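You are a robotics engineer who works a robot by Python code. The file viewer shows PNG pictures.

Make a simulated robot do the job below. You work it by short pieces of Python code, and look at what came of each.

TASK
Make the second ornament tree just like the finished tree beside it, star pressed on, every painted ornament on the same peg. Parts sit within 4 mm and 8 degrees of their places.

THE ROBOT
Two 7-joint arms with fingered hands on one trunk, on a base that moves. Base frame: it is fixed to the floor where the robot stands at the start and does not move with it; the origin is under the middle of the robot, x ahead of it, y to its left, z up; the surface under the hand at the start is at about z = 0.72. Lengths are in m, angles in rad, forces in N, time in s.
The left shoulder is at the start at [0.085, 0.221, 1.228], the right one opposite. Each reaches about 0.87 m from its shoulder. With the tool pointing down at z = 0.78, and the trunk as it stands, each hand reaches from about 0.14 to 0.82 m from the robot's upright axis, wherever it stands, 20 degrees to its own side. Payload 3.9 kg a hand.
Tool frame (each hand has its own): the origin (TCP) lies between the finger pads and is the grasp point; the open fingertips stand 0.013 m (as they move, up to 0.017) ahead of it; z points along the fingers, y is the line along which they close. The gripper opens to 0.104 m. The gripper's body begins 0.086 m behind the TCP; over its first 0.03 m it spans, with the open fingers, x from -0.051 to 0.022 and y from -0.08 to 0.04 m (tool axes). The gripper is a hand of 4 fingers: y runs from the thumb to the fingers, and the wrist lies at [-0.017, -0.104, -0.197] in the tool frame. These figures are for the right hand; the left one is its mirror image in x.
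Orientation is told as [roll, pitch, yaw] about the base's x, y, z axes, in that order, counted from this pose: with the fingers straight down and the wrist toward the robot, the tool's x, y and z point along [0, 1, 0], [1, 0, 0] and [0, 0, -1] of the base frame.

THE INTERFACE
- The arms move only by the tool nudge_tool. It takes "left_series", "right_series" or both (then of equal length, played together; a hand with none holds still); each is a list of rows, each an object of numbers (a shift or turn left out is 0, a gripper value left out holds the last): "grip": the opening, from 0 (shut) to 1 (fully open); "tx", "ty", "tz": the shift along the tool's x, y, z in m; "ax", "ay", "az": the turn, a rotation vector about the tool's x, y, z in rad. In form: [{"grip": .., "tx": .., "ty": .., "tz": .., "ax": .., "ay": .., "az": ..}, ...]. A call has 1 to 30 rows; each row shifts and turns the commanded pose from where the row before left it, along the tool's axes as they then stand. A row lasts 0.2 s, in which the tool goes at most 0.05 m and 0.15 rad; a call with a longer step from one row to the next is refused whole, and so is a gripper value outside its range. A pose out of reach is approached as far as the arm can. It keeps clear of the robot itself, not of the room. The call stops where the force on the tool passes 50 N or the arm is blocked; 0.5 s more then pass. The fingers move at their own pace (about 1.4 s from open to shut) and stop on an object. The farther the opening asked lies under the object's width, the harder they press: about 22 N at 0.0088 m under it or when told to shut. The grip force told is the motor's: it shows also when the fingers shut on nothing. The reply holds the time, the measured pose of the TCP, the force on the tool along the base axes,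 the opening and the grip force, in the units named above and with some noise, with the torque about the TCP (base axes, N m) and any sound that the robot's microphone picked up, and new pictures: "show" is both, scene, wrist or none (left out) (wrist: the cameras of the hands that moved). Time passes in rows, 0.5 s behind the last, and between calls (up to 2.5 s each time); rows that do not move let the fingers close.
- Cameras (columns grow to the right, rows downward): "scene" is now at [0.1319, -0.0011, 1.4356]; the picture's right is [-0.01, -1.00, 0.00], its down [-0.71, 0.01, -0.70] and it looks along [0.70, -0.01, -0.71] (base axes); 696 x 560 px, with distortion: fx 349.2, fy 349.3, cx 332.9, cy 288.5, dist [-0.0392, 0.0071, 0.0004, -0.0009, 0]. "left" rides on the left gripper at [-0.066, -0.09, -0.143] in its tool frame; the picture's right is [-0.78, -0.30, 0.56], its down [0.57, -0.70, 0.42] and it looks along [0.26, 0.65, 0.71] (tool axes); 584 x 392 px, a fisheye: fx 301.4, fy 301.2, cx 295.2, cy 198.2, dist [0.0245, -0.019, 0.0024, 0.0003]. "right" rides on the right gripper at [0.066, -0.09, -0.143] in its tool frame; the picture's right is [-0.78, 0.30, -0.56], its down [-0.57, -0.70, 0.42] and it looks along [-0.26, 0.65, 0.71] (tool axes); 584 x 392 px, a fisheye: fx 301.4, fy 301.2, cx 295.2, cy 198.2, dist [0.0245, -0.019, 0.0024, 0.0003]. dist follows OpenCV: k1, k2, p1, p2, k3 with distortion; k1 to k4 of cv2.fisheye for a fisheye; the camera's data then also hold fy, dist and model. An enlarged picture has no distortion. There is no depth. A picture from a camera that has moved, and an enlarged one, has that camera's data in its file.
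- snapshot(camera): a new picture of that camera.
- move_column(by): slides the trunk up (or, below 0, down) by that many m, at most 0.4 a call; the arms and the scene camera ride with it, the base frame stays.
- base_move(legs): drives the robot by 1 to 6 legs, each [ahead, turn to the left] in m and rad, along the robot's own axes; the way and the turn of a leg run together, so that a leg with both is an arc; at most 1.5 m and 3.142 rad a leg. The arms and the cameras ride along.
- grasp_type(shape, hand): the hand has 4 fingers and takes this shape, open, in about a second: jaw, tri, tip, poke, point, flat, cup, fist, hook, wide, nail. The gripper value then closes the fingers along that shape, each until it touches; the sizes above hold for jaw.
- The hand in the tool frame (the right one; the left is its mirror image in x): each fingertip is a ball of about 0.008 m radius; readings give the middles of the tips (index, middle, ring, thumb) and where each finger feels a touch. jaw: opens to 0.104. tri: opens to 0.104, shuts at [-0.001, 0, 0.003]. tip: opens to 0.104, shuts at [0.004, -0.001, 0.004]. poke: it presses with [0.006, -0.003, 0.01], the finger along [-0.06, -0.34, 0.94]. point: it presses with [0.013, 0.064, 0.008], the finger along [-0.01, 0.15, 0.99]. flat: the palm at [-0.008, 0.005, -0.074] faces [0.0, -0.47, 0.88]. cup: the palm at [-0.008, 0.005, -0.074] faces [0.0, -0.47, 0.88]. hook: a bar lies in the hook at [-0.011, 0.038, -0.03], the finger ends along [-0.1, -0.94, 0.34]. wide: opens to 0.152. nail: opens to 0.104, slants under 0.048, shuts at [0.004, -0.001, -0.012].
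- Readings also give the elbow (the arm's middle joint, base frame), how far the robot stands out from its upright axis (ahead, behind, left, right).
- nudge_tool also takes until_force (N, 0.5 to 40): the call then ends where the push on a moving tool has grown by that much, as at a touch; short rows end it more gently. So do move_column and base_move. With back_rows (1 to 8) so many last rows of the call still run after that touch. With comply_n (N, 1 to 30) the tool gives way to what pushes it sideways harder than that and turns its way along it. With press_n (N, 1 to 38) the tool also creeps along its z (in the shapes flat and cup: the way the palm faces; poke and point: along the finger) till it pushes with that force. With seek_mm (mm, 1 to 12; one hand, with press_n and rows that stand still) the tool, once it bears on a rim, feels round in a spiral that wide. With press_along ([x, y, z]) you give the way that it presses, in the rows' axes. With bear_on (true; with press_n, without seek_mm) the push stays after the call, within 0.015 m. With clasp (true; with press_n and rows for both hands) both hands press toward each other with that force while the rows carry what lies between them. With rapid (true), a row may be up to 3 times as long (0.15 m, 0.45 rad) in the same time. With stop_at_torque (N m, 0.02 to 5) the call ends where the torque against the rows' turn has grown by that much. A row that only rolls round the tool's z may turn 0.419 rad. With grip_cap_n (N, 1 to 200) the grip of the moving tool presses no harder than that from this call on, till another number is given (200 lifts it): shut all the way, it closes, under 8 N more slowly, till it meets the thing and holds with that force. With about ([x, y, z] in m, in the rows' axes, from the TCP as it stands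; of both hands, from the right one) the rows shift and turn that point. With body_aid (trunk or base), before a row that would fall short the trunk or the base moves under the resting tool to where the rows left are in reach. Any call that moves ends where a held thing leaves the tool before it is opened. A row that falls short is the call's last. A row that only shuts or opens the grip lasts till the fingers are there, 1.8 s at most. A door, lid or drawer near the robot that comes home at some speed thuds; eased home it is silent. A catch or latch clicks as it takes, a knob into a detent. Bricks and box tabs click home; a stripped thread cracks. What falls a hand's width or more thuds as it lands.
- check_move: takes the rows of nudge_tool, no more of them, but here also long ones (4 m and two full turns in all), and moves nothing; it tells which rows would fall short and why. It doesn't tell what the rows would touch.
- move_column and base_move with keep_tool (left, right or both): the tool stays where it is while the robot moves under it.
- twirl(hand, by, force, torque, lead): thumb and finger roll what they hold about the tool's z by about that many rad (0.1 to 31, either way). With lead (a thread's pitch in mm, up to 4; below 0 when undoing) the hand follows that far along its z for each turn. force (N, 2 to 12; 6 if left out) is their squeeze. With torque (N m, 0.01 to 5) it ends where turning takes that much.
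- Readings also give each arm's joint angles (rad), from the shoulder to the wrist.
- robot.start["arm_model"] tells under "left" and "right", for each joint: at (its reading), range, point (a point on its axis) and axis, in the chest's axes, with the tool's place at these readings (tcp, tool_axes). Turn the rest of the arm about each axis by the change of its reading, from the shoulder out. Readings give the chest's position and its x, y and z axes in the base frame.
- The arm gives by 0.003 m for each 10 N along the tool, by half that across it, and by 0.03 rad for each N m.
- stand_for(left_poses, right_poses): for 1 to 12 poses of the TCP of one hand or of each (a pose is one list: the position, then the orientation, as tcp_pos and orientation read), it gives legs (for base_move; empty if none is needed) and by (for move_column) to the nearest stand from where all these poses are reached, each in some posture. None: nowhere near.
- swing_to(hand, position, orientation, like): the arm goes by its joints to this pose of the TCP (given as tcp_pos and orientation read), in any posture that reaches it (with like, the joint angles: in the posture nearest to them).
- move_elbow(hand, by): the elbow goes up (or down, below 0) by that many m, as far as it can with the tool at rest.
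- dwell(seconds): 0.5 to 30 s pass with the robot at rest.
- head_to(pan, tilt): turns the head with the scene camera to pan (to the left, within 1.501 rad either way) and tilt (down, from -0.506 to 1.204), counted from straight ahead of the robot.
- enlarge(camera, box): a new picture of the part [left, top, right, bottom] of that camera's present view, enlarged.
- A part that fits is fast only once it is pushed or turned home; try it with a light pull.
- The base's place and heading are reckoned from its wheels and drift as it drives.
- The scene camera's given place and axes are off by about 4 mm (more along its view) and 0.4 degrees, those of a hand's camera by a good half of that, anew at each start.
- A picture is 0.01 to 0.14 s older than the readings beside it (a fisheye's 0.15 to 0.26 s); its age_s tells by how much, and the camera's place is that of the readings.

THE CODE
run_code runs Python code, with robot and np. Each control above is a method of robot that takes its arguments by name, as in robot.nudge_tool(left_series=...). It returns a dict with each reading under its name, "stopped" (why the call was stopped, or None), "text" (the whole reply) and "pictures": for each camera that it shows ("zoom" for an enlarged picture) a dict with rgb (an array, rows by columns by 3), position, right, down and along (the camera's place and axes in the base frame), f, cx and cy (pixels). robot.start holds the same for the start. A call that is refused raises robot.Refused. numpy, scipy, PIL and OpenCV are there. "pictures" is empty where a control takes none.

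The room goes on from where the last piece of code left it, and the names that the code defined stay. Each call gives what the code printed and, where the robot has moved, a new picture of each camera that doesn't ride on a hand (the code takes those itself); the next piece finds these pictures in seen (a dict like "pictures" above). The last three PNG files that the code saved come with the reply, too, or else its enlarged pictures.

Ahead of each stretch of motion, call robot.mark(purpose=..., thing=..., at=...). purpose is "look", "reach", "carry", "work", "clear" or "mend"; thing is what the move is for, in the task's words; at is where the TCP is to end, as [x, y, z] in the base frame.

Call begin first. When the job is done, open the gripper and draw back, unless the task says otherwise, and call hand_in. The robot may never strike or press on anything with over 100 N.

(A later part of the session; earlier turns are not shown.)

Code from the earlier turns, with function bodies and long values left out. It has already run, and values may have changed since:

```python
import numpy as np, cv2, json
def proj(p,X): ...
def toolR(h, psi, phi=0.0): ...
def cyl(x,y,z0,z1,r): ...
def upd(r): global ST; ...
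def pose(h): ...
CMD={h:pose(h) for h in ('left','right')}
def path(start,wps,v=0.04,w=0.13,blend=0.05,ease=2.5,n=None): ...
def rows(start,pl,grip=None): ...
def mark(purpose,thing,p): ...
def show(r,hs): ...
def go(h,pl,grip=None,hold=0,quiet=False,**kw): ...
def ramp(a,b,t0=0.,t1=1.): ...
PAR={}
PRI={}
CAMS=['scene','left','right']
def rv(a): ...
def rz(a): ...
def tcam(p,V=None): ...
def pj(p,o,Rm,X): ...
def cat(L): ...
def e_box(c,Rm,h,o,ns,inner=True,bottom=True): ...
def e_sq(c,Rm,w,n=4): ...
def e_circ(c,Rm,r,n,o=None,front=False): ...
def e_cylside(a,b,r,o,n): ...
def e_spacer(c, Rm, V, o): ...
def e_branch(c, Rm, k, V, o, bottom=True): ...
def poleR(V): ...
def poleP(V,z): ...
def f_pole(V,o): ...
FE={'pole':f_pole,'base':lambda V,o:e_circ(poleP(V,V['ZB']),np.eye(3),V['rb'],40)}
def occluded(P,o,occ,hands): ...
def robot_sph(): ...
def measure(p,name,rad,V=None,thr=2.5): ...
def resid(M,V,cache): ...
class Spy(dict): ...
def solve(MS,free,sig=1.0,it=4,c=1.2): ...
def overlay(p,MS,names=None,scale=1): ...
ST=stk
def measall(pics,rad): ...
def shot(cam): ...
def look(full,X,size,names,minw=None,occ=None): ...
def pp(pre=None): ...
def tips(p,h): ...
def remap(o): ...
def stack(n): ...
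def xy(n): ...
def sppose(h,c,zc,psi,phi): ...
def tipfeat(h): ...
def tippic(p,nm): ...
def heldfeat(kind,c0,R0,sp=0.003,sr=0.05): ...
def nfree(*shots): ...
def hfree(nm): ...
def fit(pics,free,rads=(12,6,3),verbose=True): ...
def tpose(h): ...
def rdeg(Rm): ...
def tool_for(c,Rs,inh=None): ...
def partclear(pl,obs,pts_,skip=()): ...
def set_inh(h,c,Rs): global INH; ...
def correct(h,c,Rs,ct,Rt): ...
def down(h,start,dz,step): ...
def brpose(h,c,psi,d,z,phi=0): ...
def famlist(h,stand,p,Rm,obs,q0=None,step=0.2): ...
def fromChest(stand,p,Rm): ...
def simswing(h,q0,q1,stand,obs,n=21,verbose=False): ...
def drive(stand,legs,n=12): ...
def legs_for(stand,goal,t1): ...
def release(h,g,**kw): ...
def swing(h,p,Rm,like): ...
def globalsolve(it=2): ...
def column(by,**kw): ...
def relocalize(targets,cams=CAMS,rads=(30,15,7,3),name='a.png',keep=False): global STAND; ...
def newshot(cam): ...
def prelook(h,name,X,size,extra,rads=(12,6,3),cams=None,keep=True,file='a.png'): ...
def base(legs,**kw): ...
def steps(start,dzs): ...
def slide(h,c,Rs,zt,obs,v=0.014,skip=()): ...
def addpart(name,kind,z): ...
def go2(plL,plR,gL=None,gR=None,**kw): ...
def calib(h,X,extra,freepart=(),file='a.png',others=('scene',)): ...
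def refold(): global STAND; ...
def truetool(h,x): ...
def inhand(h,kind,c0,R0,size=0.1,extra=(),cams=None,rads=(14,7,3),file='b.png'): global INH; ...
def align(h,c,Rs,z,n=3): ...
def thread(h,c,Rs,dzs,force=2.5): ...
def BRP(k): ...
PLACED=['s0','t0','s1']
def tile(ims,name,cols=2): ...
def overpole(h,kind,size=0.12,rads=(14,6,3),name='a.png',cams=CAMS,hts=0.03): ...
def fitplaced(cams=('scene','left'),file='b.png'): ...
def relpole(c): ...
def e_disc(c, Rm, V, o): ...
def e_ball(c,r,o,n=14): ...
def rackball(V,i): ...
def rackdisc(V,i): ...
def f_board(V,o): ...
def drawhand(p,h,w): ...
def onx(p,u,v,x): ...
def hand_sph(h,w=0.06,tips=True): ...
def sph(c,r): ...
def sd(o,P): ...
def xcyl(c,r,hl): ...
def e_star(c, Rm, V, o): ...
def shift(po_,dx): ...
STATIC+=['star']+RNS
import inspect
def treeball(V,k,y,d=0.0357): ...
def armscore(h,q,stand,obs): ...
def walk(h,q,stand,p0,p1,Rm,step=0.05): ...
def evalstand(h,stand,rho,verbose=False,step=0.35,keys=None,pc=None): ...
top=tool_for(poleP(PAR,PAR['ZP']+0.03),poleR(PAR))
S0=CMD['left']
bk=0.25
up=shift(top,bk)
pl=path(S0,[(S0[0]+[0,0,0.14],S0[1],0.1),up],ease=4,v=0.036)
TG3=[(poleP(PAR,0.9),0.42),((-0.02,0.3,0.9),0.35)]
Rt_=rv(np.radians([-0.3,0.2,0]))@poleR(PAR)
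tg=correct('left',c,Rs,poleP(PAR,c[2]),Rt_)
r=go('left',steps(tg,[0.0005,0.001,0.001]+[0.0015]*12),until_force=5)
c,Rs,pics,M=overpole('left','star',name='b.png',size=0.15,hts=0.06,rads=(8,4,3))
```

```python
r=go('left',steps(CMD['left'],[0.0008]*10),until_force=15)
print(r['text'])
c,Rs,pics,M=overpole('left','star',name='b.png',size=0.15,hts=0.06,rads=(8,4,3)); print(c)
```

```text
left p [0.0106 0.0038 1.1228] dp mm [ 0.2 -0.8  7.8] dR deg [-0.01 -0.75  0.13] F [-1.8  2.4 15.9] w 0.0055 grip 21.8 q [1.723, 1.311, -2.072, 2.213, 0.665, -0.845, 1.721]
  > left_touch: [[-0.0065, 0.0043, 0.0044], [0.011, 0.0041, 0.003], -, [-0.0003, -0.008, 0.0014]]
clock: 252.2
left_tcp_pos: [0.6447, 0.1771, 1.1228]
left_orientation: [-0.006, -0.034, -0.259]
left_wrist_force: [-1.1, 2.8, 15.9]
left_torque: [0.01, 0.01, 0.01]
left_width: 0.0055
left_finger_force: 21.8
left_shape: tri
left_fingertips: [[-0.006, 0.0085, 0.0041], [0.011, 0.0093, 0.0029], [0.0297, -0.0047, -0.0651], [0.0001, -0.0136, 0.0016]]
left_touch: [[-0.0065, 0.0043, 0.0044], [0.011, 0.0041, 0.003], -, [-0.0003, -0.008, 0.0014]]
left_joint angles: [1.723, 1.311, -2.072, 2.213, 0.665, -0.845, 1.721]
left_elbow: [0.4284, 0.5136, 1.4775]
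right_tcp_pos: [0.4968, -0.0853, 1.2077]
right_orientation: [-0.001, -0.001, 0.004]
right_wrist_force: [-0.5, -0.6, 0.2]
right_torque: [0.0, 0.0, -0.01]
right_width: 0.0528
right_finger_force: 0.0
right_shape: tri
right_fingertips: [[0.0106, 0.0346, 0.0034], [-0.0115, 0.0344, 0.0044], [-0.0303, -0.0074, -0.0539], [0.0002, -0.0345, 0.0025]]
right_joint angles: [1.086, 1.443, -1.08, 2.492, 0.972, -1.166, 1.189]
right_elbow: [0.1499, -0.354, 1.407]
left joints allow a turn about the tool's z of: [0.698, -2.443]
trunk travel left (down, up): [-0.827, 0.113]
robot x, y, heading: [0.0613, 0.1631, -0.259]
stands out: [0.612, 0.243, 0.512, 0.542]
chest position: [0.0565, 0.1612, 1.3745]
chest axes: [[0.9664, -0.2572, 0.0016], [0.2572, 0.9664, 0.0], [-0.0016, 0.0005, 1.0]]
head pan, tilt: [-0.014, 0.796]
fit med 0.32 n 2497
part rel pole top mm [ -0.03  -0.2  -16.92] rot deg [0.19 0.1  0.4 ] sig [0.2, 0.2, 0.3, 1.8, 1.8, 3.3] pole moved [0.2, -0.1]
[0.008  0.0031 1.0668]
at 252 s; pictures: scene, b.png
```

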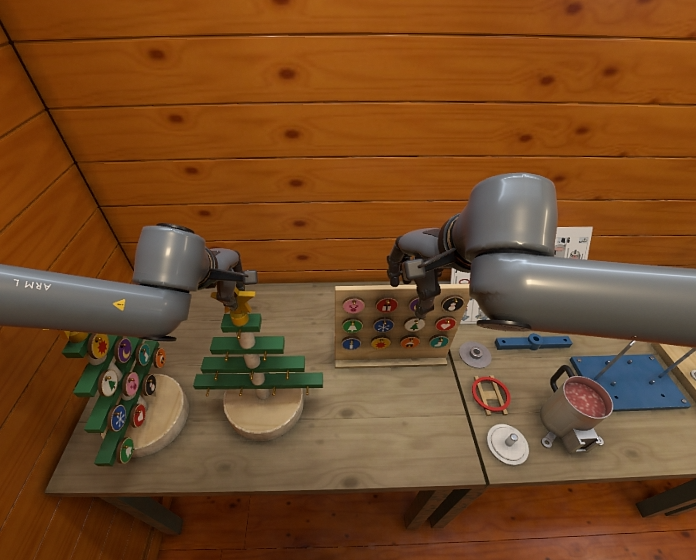

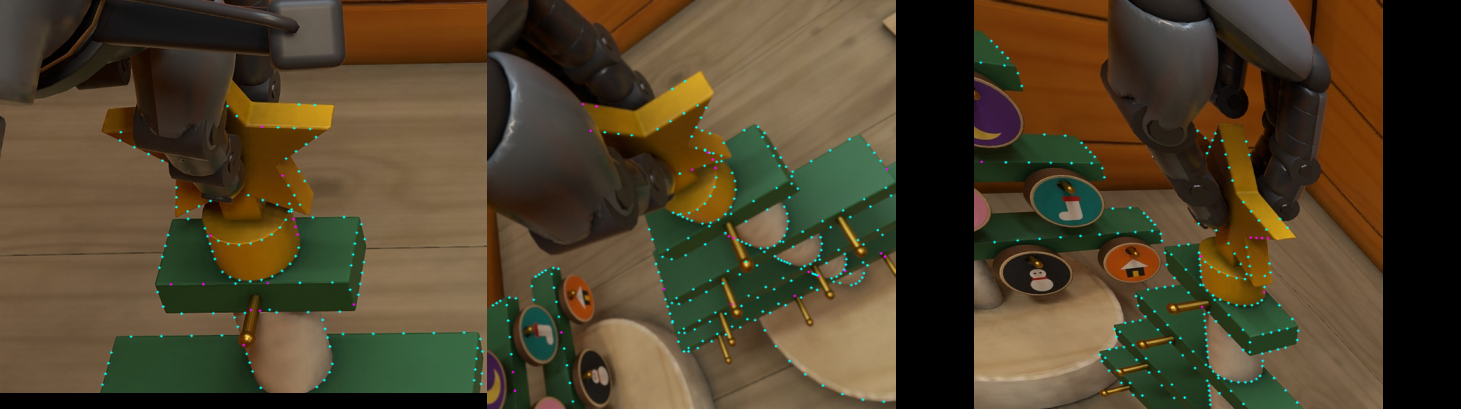

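```python
print({k:round(float(v),4) for k,v in PAR.items() if k.startswith('m') and len(k)<5})
mx,my=PAR.get('m3x',-0.025),PAR.get('m3y',0.3015)
sh=[shot(c) for c in CAMS]
ims=[]
for x in sh:
    for X in ((mx,my,1.085),poleP(PAR,1.085)):
        q=tcam(x); uv=proj(q,X)[0]; W,H=(696,560) if x['cam']=='scene' else (584,392)
        print(x['cam'],uv)
        if 0<uv[0]<W and 0<uv[1]<H and (np.array(X)-q['position'])@q['along']>0.05: ims.append(look(x,X,0.09,STATIC,minw=40)['rgb'])
tile(ims,'a.png',3)
```

```text
{'mx': -0.0253, 'my': 0.3014, 'ma': 1.5658, 'msx': -0.0278, 'msy': 0.2976, 'msz': 1.0685, 'msa': 1.5457}
scene [ 73.6473 330.0116]
scene [238.6157 313.4183]
left [129.5256 410.1277]
left [334.2657 278.1401]
right [ 17.9366 -27.6321]
right [102.0729  61.5895]
at 252 s; pictures: a.png
```

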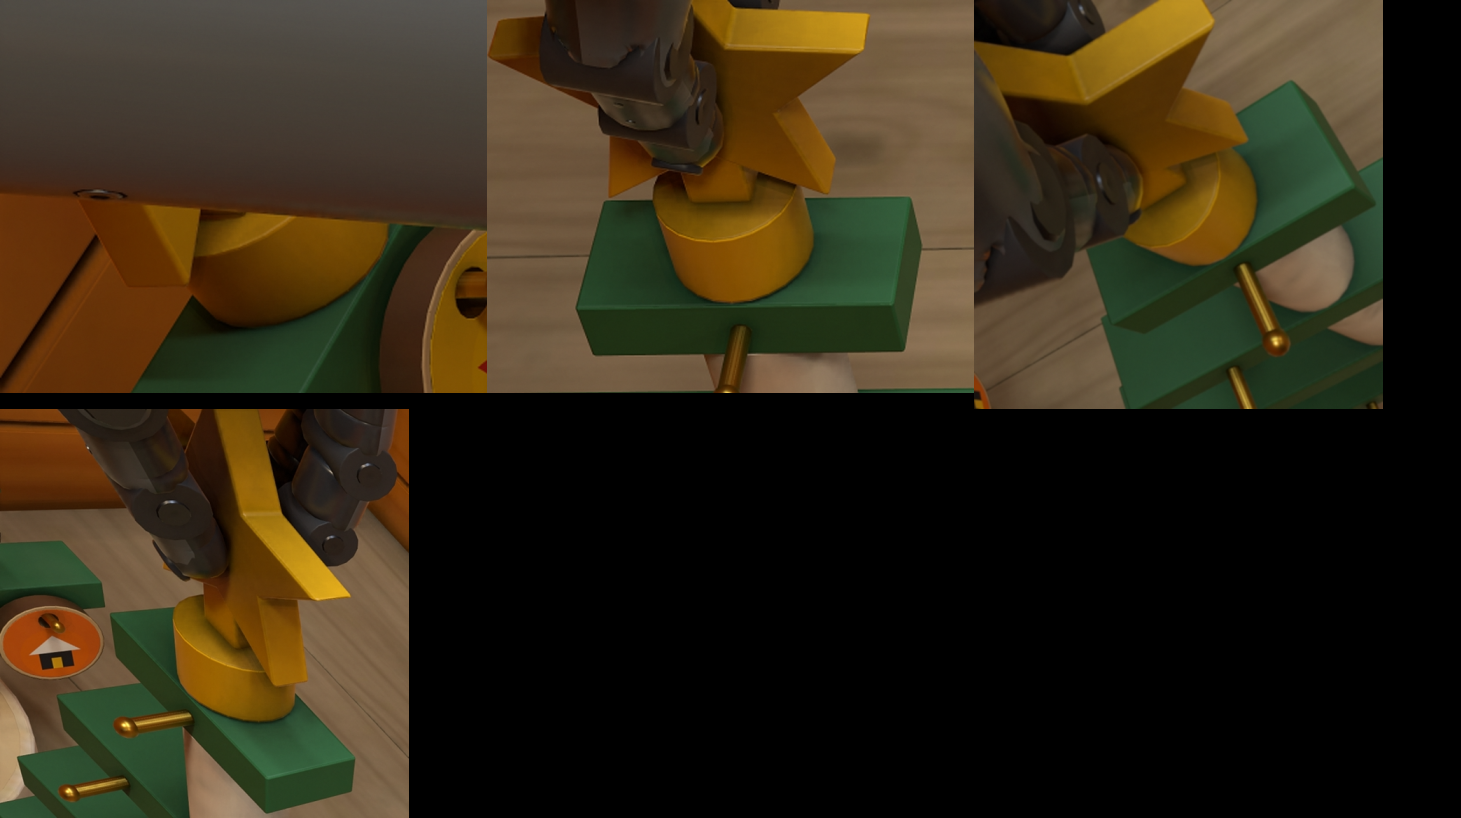

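```python
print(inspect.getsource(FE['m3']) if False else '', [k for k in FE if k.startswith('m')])
nm,po=heldfeat('star',np.array([PAR['mx'],PAR['my'],1.067]),rz(PAR['ma']),sp=0.003,sr=0.02)
nm2,po2=heldfeat('star',c,Rs,sp=0.003,sr=0.02)
sh=[shot(c_) for c_ in CAMS]
X=(PAR['mx'],PAR['my'],1.07)
pics=[look(sh[2],X,0.2,STATIC+[nm,nm2]),look(sh[0],X,0.12,STATIC+[nm]),look(sh[2],(PAR['mx'],PAR['my'],0.95),0.4,STATIC+[nm,nm2]),look(sh[0],(PAR['mx'],PAR['my'],0.95),0.35,STATIC+[nm])]
pics+=[look(x,poleP(PAR,1.08),0.14,STATIC+[nm2]) for x in sh]+[look(x,poleP(PAR,0.9),0.4,STATIC+[nm2]) for x in sh]
M,sg=fit(pics,nfree(*sh)+hfree(nm)+hfree(nm2),(10,5,3))
print('model star',po(PAR)[0],rdeg(po(PAR)[1]),[round(sg[k]*1000,1) for k in hfree(nm)])
print('my star',po2(PAR)[0],[round(sg[k]*1000,1) for k in hfree(nm2)], 'branch top',PAR['t3z']+PAR['tb'])
P_=FE['m3'](PAR,np.array([-0.5,0,1.5]))[0]; print('model branch z',P_[:,2].min(),P_[:,2].max())
tile([overlay(p,M) for p in pics[:2]],'a.png')
```

```text
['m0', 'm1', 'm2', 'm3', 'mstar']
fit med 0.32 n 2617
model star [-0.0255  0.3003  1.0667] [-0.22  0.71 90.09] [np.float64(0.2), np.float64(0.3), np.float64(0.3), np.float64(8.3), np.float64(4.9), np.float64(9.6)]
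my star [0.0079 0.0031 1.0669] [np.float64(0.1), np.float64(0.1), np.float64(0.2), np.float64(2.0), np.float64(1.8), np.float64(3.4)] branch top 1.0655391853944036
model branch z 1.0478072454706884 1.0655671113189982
at 252 s; pictures: a.png
```

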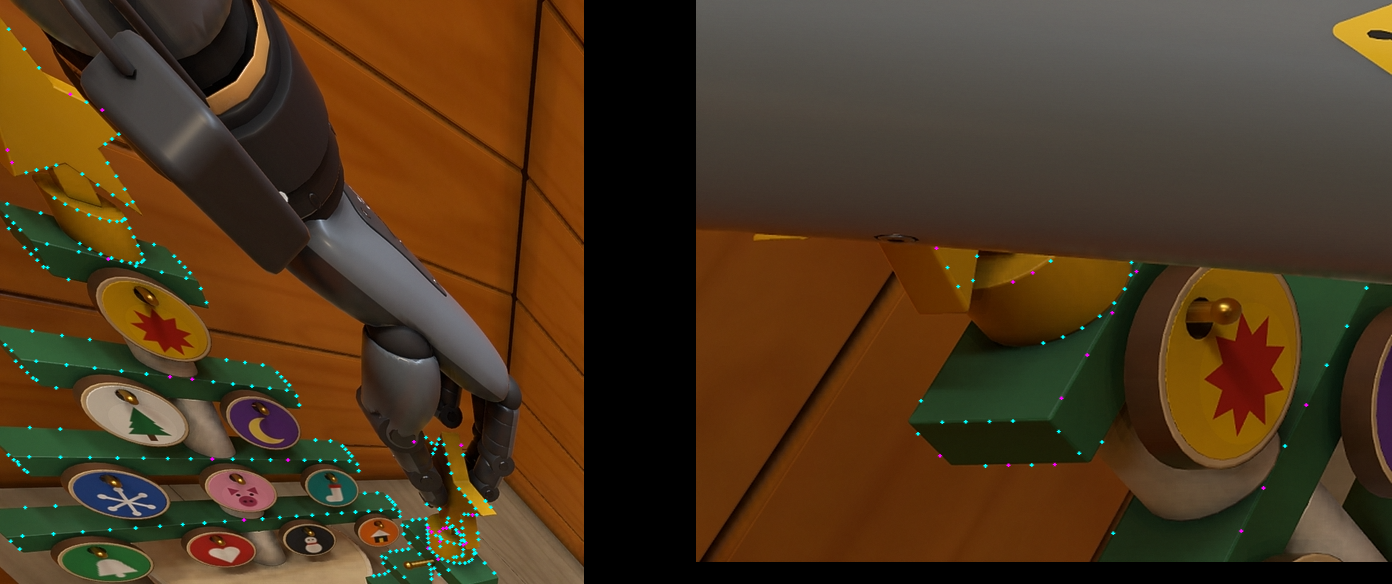

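```python
r=go('left',steps(CMD['left'],[-0.002,-0.003,-0.003,-0.002,-0.001]),hold=3)
c2,Rs2,pics,M=overpole('left','star',name=None,size=0.15,hts=0.06,rads=(8,4,3)); print(c2)
```

```text
left p [0.0114 0.0041 1.1245] dp mm [ 1.1 -0.5 -1.5] dR deg [ 0.11 -0.24  0.13] F [-1.3  1.7 -1. ] w 0.0051 grip 22.3 q [1.745, 1.311, -2.091, 2.218, 0.681, -0.841, 1.719]
  > left_mean force: [0.23, 1.41, -1.23]
  > left_touch: [[-0.0066, 0.0042, 0.0037], [0.0121, 0.0041, 0.0027], -, [-0.0003, -0.0075, 0.0027]]
  > right_mean force: [0.38, 0.2, -0.24]
fit med 0.32 n 2507
part rel pole top mm [ -0.57  -0.02 -16.38] rot deg [0.14 0.05 0.34] sig [0.2, 0.2, 0.3, 1.8, 1.7, 3.2] pole moved [0.2, 0.1]
[0.0076 0.0033 1.0674]
at 254 s; pictures: scene, 1071_zoom.png, 1072_zoom.png, 1073_zoom.png
```

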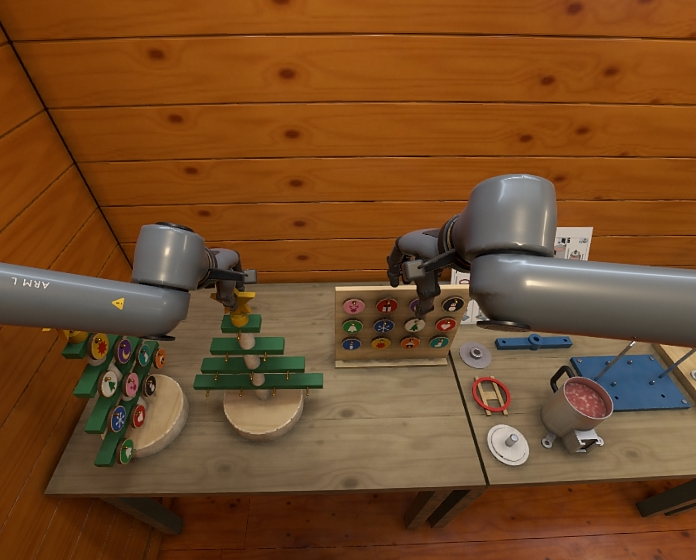

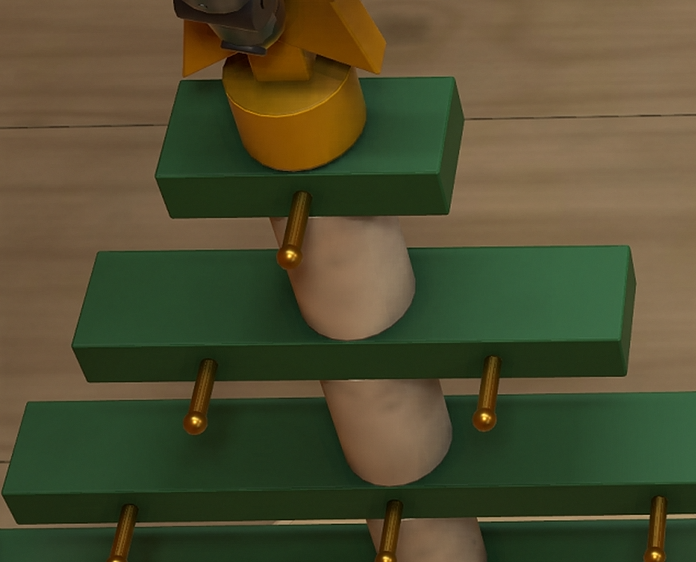

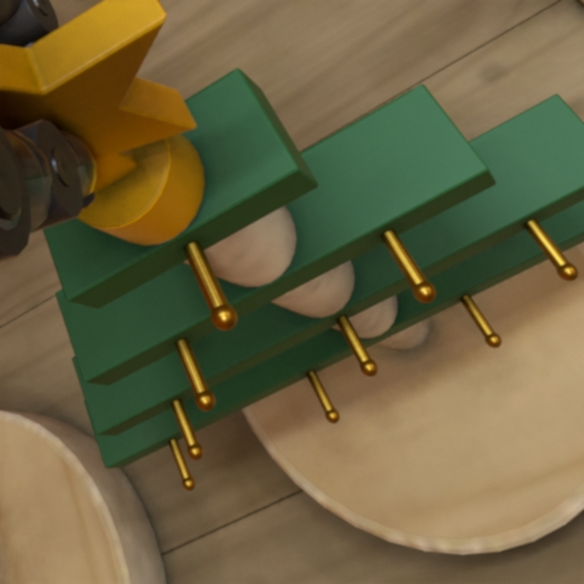

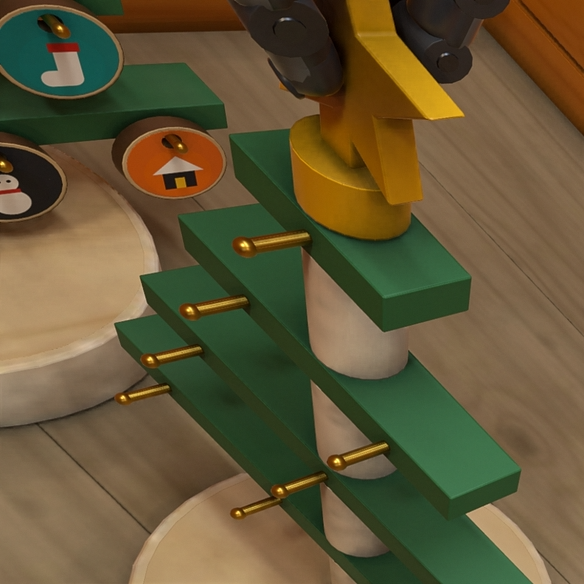

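```python
p0,R0_=CMD['left']
r=go('left',[(p0+[0,0.0004,0.0008],R0_,1),(p0+[0,0.0006,0.0016],R0_,1)],hold=3)
c2,Rs2,pics,M=overpole('left','star',name='b.png',size=0.15,hts=0.06,rads=(8,4,3)); print(c2)
```

```text
left p [0.0121 0.005  1.127 ] dp mm [ 1.8 -0.1 -0.6] dR deg [-0.01 -0.24  0.36] F [-1.9  0.   0. ] w 0.005 grip 22.2 q [1.751, 1.316, -2.087, 2.222, 0.689, -0.841, 1.712]
  > left_mean force: [-0.17, 0.09, -1.0]
  > left_touch: [[-0.0075, 0.0037, 0.0037], [0.0119, 0.0045, 0.0036], -, [-0.0001, -0.0085, 0.0027]]
  > right_mean force: [0.04, -0.14, 0.01]
fit med 0.32 n 2494
part rel pole top mm [  0.35  -0.5  -12.88] rot deg [0.04 0.02 1.24] sig [0.2, 0.2, 0.3, 1.8, 1.8, 3.3] pole moved [-0.1, 0.0]
[0.0084 0.0028 1.0709]
at 255 s; pictures: scene, b.png
```

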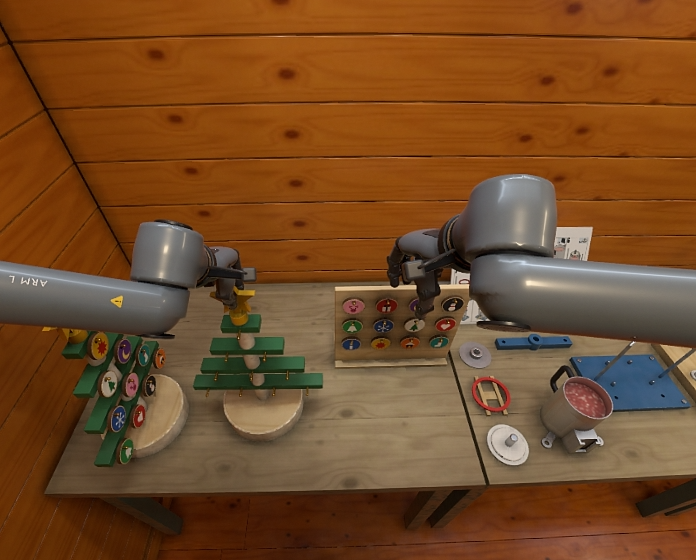

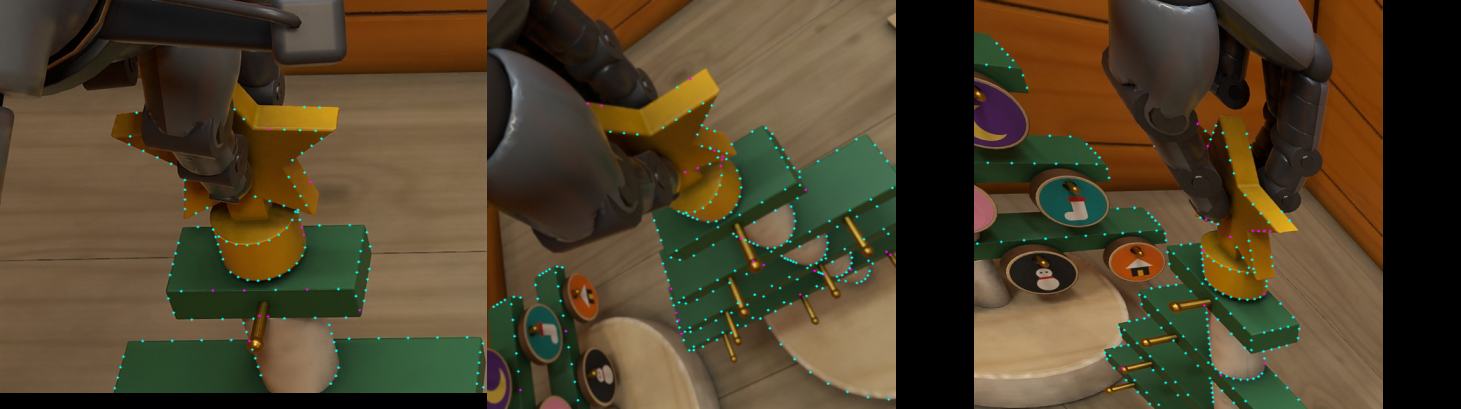

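```python
p0,R0_=CMD['left']
dz=np.cumsum([0.001]*25)
pl=[(p0+[-0.04*max(0,z-0.004),0.03*max(0,z-0.004),-z],R0_,1) for z in dz]
r=go('left',pl,until_force=29)
print([l for l in r['text'].split('\n') if not l.startswith(('right','left_','chest','head','robot','stands','trunk'))])
c2,Rs2,pics,M=overpole('left','star',name='b.png',size=0.15,hts=0.06,rads=(8,4,3)); print(c2)
```

```text
left p [0.0108 0.0024 1.1132] dp mm [ 1.2 -3.4 10.6] dR deg [ 0.05 -0.98  0.19] F [ 0.8  1.7 17.8] w 0.0055 grip 22.0 q [1.696, 1.295, -2.079, 2.201, 0.62, -0.838, 1.752]
  > left_touch: [[-0.0066, 0.0041, 0.0037], [0.011, 0.0044, 0.0029], -, [0.0019, -0.0075, 0.0023]]
['clock: 260.3', "left joints allow a turn about the tool's z of: [0.698, -1.745]"]
fit med 0.34 n 2381
part rel pole top mm [ -0.68  -0.61 -25.03] rot deg [2.36 0.05 1.28] sig [0.3, 0.3, 0.3, 3.0, 2.9, 4.4] pole moved [-0.2, -0.4]
[0.0072 0.0023 1.0587]
at 260 s; pictures: scene, b.png
```

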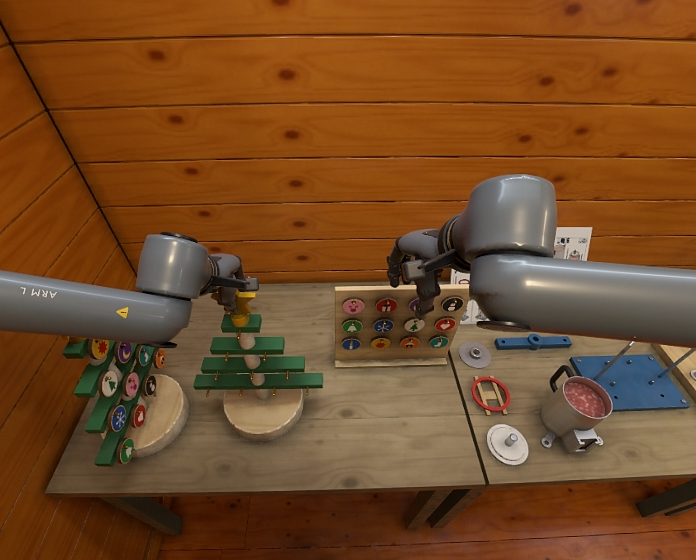

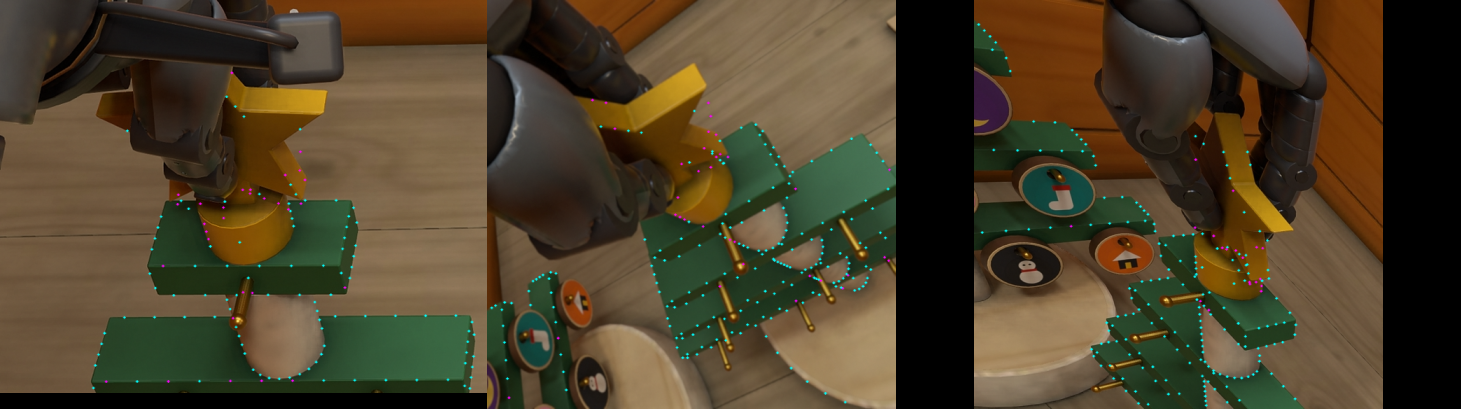

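```python
def fitstar(c0=None,name='b.png',cams=CAMS):
    nm,po=heldfeat('star',poleP(PAR,1.0668) if c0 is None else c0,poleR(PAR),sp=0.003,sr=0.02); sh=[shot(c_) for c_ in cams]
    pics=[look(x,poleP(PAR,1.09),0.14,STATIC+[nm]) for x in sh]+[look(x,poleP(PAR,0.9),0.4,STATIC+[nm]) for x in sh]+[look(x,poleP(PAR,1.0),0.16,STATIC+[nm]) for x in sh]
    for p in pics: p['occ'][nm]=cyl(PAR['px'],PAR['py'],1.066,1.09,0.016)
    for k in ('px','py'): PRI[k]=(PAR[k],0.0005)
    M,sg=fit(pics,nfree(*sh)+hfree(nm)+['px','py']+[n+k for n in PLACED for k in 'xyza'],(8,4,3)); c,Rs=po(PAR)
    print('star',c,rdeg(Rs),'gap to branch top mm %.2f'%((c[2]-PAR['t3z']-PAR['tb'])*1000)); tile([overlay(p,M) for p in pics[:len(sh)]],name,3 if len(sh)==3 else 2); return c,Rs
c,Rs=fitstar(); pp(PLACED)
```

```text
fit med 0.32 n 2358
star [0.0075 0.0023 1.0659] [ 0.06  0.06 -0.41] gap to branch top mm 0.39
s0x=9.0 s0y=2.6 s0z=770.2 s0a=-0.64d t0x=8.4 t0y=3.0 t0z=825.4 t0a=-0.51d s1x=7.3 s1y=3.5 s1z=844.2 s1a=-0.82d t1x=7.6 t1y=3.5 t1z=899.6 t1a=-0.54d s2x=7.4 s2y=3.3 s2z=918.5 s2a=-0.40d t2x=7.7 t2y=3.2 t2z=973.6 t2a=-1.11d s3x=7.8 s3y=2.5 s3z=992.3 s3a=-0.40d t3x=7.8 t3y=2.4 t3z=1047.7 t3a=-1.30d
at 260 s; pictures: b.png
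```

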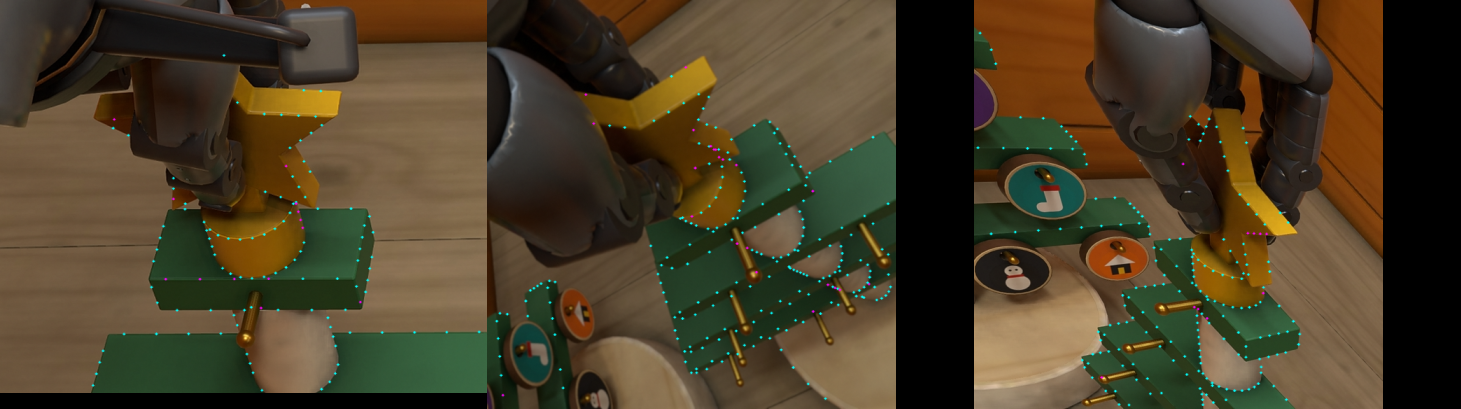

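```python
p0,R0_=CMD['left']; print(p0,pose('left')[0])
fr=np.array([0.15,0.4,0.65,0.85,0.95,1.0])
pl=[(p0+np.array([0.0012,-0.0008,0.0128])*f,R0_,1) for f in fr]
r=go('left',pl,hold=3)
c,Rs=fitstar()
```

```text
[0.0095 0.0058 1.1026] [0.0108 0.0024 1.1132]
left p [0.0119 0.0038 1.1142] dp mm [ 1.2 -1.2 -1.2] dR deg [ 0.05 -0.18  0.24] F [-0.6  0.  -0.4] w 0.0052 grip 21.8 q [1.705, 1.3, -2.075, 2.206, 0.649, -0.841, 1.733]
  > left_mean force: [0.17, 0.19, -0.31]
  > left_touch: [[-0.0078, 0.0042, 0.0037], [0.0108, 0.004, 0.0023], -, [0.0003, -0.0081, 0.0017]]
  > right_mean force: [0.01, -0.2, 0.12]
fit med 0.32 n 2367
star [0.0075 0.0024 1.0665] [0.51 0.6  0.52] gap to branch top mm 0.72
at 262 s; pictures: scene, b.png
```

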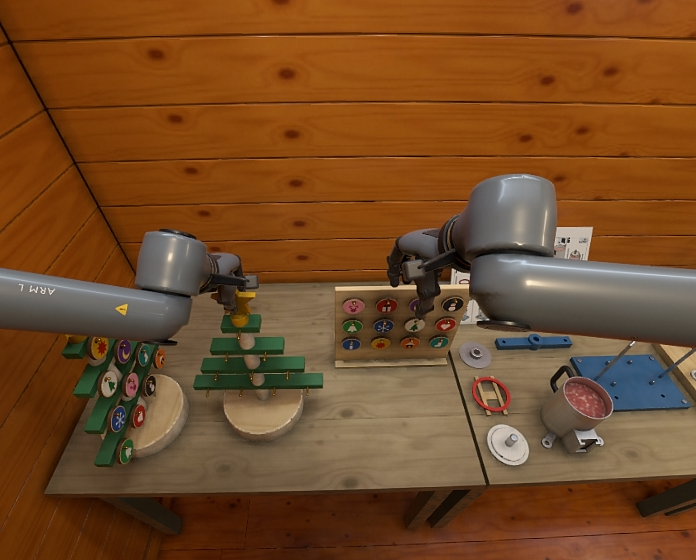

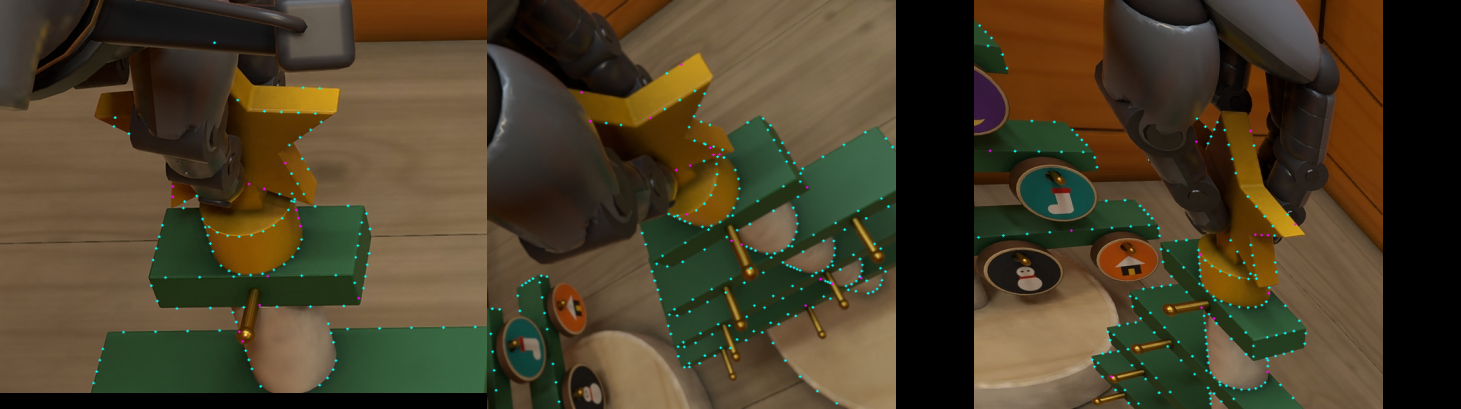

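```python
p0,R0_=CMD['left']
r=go('left',[(p0+[0,0,0.0008],R0_,1),(p0+[0,0,0.0016],R0_,1)],hold=3)
c,Rs=fitstar(poleP(PAR,1.0675))
```

```text
left p [0.0115 0.0034 1.1164] dp mm [ 0.8 -1.6 -0.6] dR deg [ 0.05 -0.18  0.24] F [-0.3  0.4 -0.5] w 0.0052 grip 22.2 q [1.709, 1.302, -2.075, 2.208, 0.654, -0.841, 1.73]
  > left_mean force: [0.12, 0.14, -0.08]
  > left_touch: [[-0.0077, 0.0038, 0.0049], [0.011, 0.0037, 0.0029], -, [0.0013, -0.0079, 0.0017]]
  > right_mean force: [0.02, 0.11, 0.32]
fit med 0.32 n 2379
star [0.0076 0.0027 1.0679] [ 0.48  0.98 -0.39] gap to branch top mm 1.99
at 263 s; pictures: scene, b.png
```

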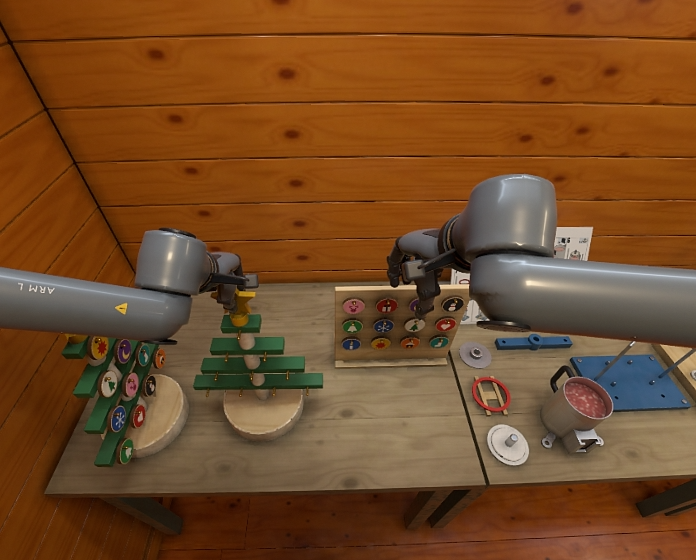

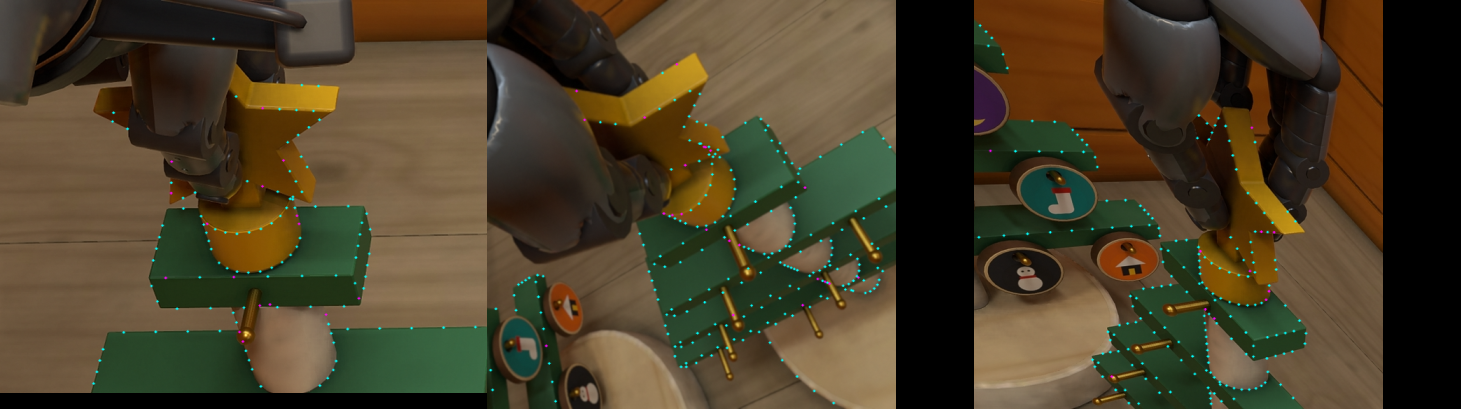

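```python
p0,R0_=CMD['left']
mark('mend','star',p0+[0,0,0.03])
go('left',[(p0+[0,0,-0.0012],R0_,1),(p0+[0,0,-0.0022],R0_,1)],quiet=True)
release('left',0.3)
Rp=toolR('left',-0.4,0)
go('left',path(CMD['left'],[(np.array([p0[0]-0.002,p0[1]-0.002,p0[2]+0.03]),Rp)],v=0.016,ease=2))
r=upd(robot.grasp_type(shape='jaw',hand='left')); show(r,['left']); print(ST['left_fingertips'])
c,Rs=fitstar()
Pt,Rt=prelook('left','star',poleP(PAR,1.05),0.2,[(poleP(PAR,0.9),0.4)],cams=CAMS,keep=False,file='a.png')
```

```text
left p [0.0119 0.0038 1.1144] dp mm [ 1.2 -1.2 -0.4] dR deg [ 0.05 -0.18  0.24] F [0.3 0.4 0.6] w 0.0307 grip 0.0 q [1.703, 1.299, -2.075, 2.206, 0.649, -0.841, 1.733]
  > left_mean force: [0.12, 0.11, 0.58]
  > right_mean force: [-0.13, 0.06, 0.34]
left p [0.0082 0.0013 1.1463] dp mm [-0.6 -1.7 -0.7] dR deg [ 0.05 -0.52 -0.14] F [-0.8 -0.8  0.1] w 0.0308 grip 0.0 q [1.81, 1.333, -2.077, 2.246, 0.787, -0.86, 1.651]
left p [0.0087 0.0013 1.146 ] dp mm [-0.1 -1.7 -1. ] dR deg [ 0.05 -0.52 -0.14] F [-0.2 -0.9  0.7] w 0.0949 grip 0.1 q [1.81, 1.332, -2.079, 2.244, 0.789, -0.86, 1.651]
[[-0.0128, 0.0562, 0.0032], [0.0113, 0.0573, 0.0044], [0.0338, 0.052, 0.0025], [-0.0002, -0.0597, 0.0028]]
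fit med 0.33 n 2314
star [0.0071 0.0026 1.0662] [-0.12  0.24 -1.39] gap to branch top mm 0.42
fit med 0.27 n 1596
   scene [ 0.5 -0.3 -0.1 -0.6  0.3  0.4]
   left [-0.3  0.5  0.2  0.2 -0.7  0.9]
   right [-0.4 -0.2 -0.2  0.1 -1.5  0.5]
true tool - cmd mm [-0.1 -2.3 -1. ] [ 0.06 -0.48 -0.16]
at 270 s; pictures: scene, b.png, a.png
```

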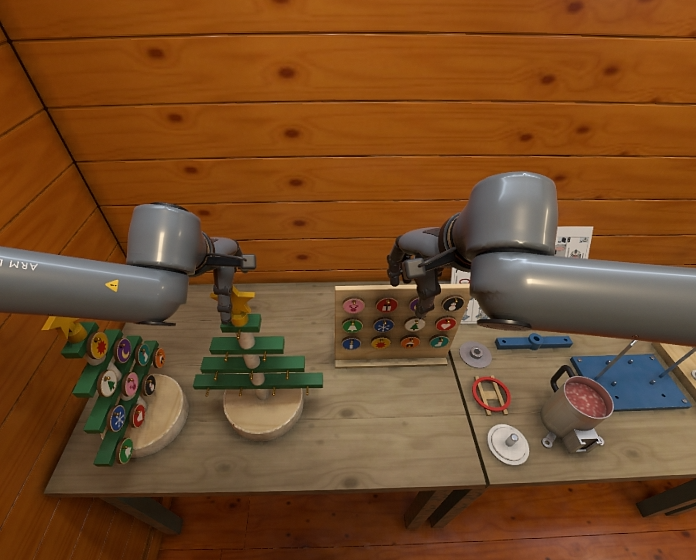

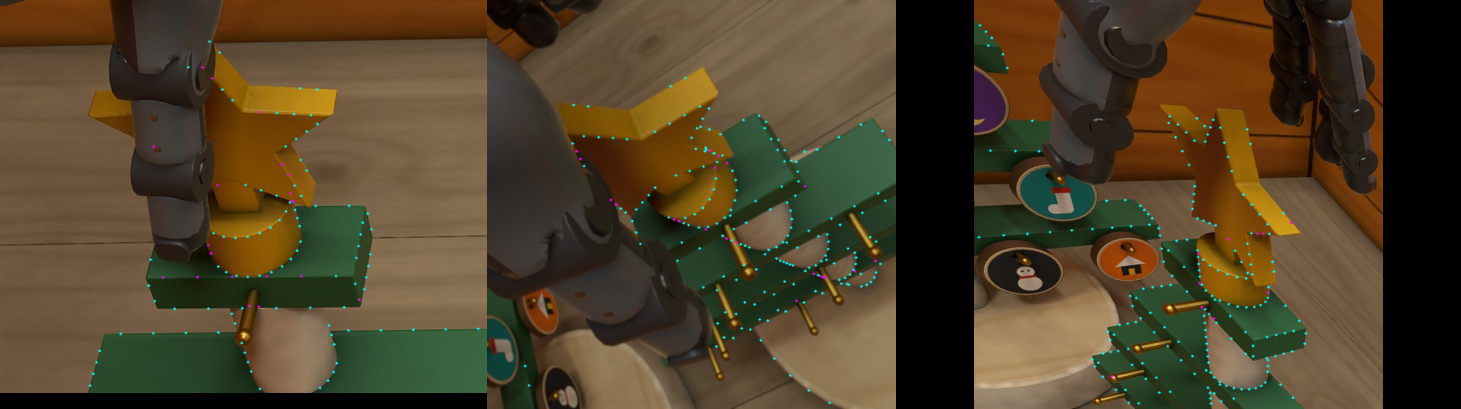

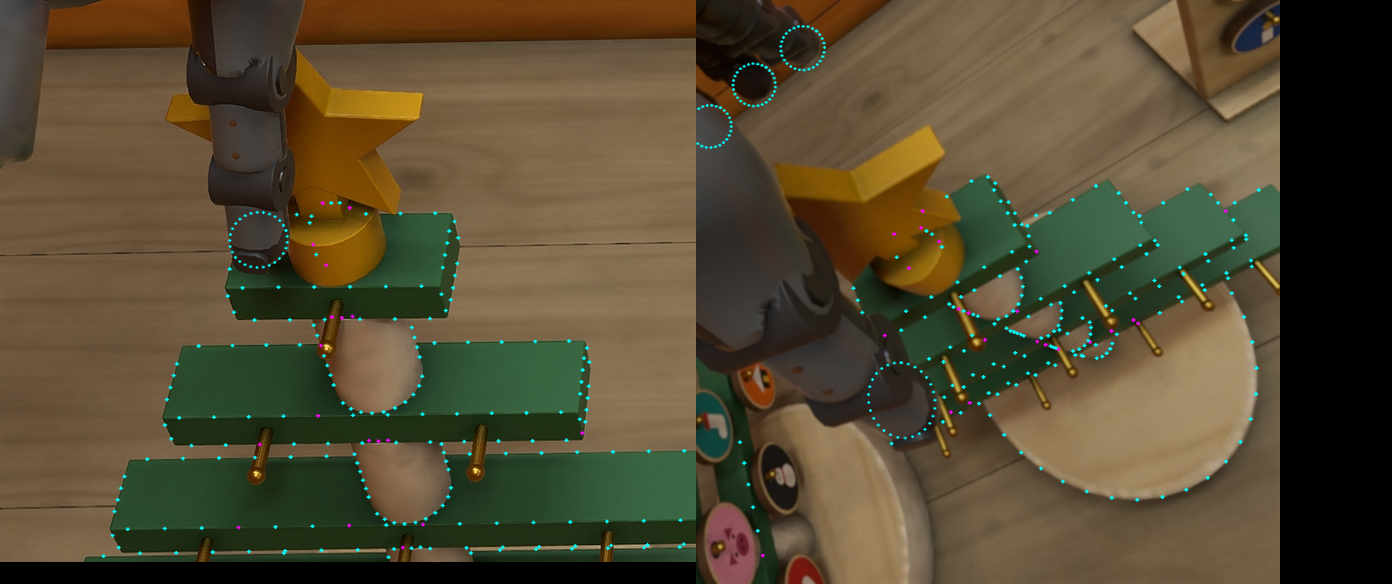

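```python
Pt,Rt=prelook('left','star',poleP(PAR,1.0),0.25,[(poleP(PAR,0.9),0.4)],cams=['left','scene','right'],keep=False,file='a.png')
CMD['left']=(Pt,Rt)
Rp=toolR('left',-1.0,0); tgp=np.array([0.0075,0.0014,1.1015])
mark('work','star',tgp-[0,0,0.004])
pl=path(CMD['left'],[(tgp+[0,0,0.03],Rp,0.01),(tgp,Rp)],v=0.007,ease=2)
print(len(pl))
r=go('left',pl,grip=ramp(0.9,0.17,0,0.8),until_force=3,grip_cap_n=4)
print(ST['left_fingertips'])
sh=[shot(c_) for c_ in CAMS]; tile([tips(look(x,poleP(PAR,1.11),0.14,STATIC),'left') for x in sh],'b.png',3)
```

```text
fit med 0.24 n 1747
   left [-0.3  0.4  0.1  0.1 -0.7  1. ]
   scene [ 0.5 -0.4  0.  -0.8  0.2  0.6]
   right [-0.3 -0.2 -0.3  0.2 -1.5  0.4]
true tool - cmd mm [-0.1 -1.  -1. ] [ 0.12 -0.53 -0.16]
9
left p [0.0085 0.0012 1.1018] dp mm [ 1.  -0.2  0.3] dR deg [0.   0.11 0.06] F [ 0.8 -0.7  0.3] w 0.0177 grip 0.1 q [1.721, 1.271, -2.11, 2.192, 0.66, -0.82, 1.737]
[[-0.0083, 0.0171, 0.0047], [0.0118, 0.0174, 0.0039], [0.031, 0.017, 0.0007], [-0.0006, -0.0182, 0.0027]]
at 275 s; pictures: scene, a.png, b.png
```

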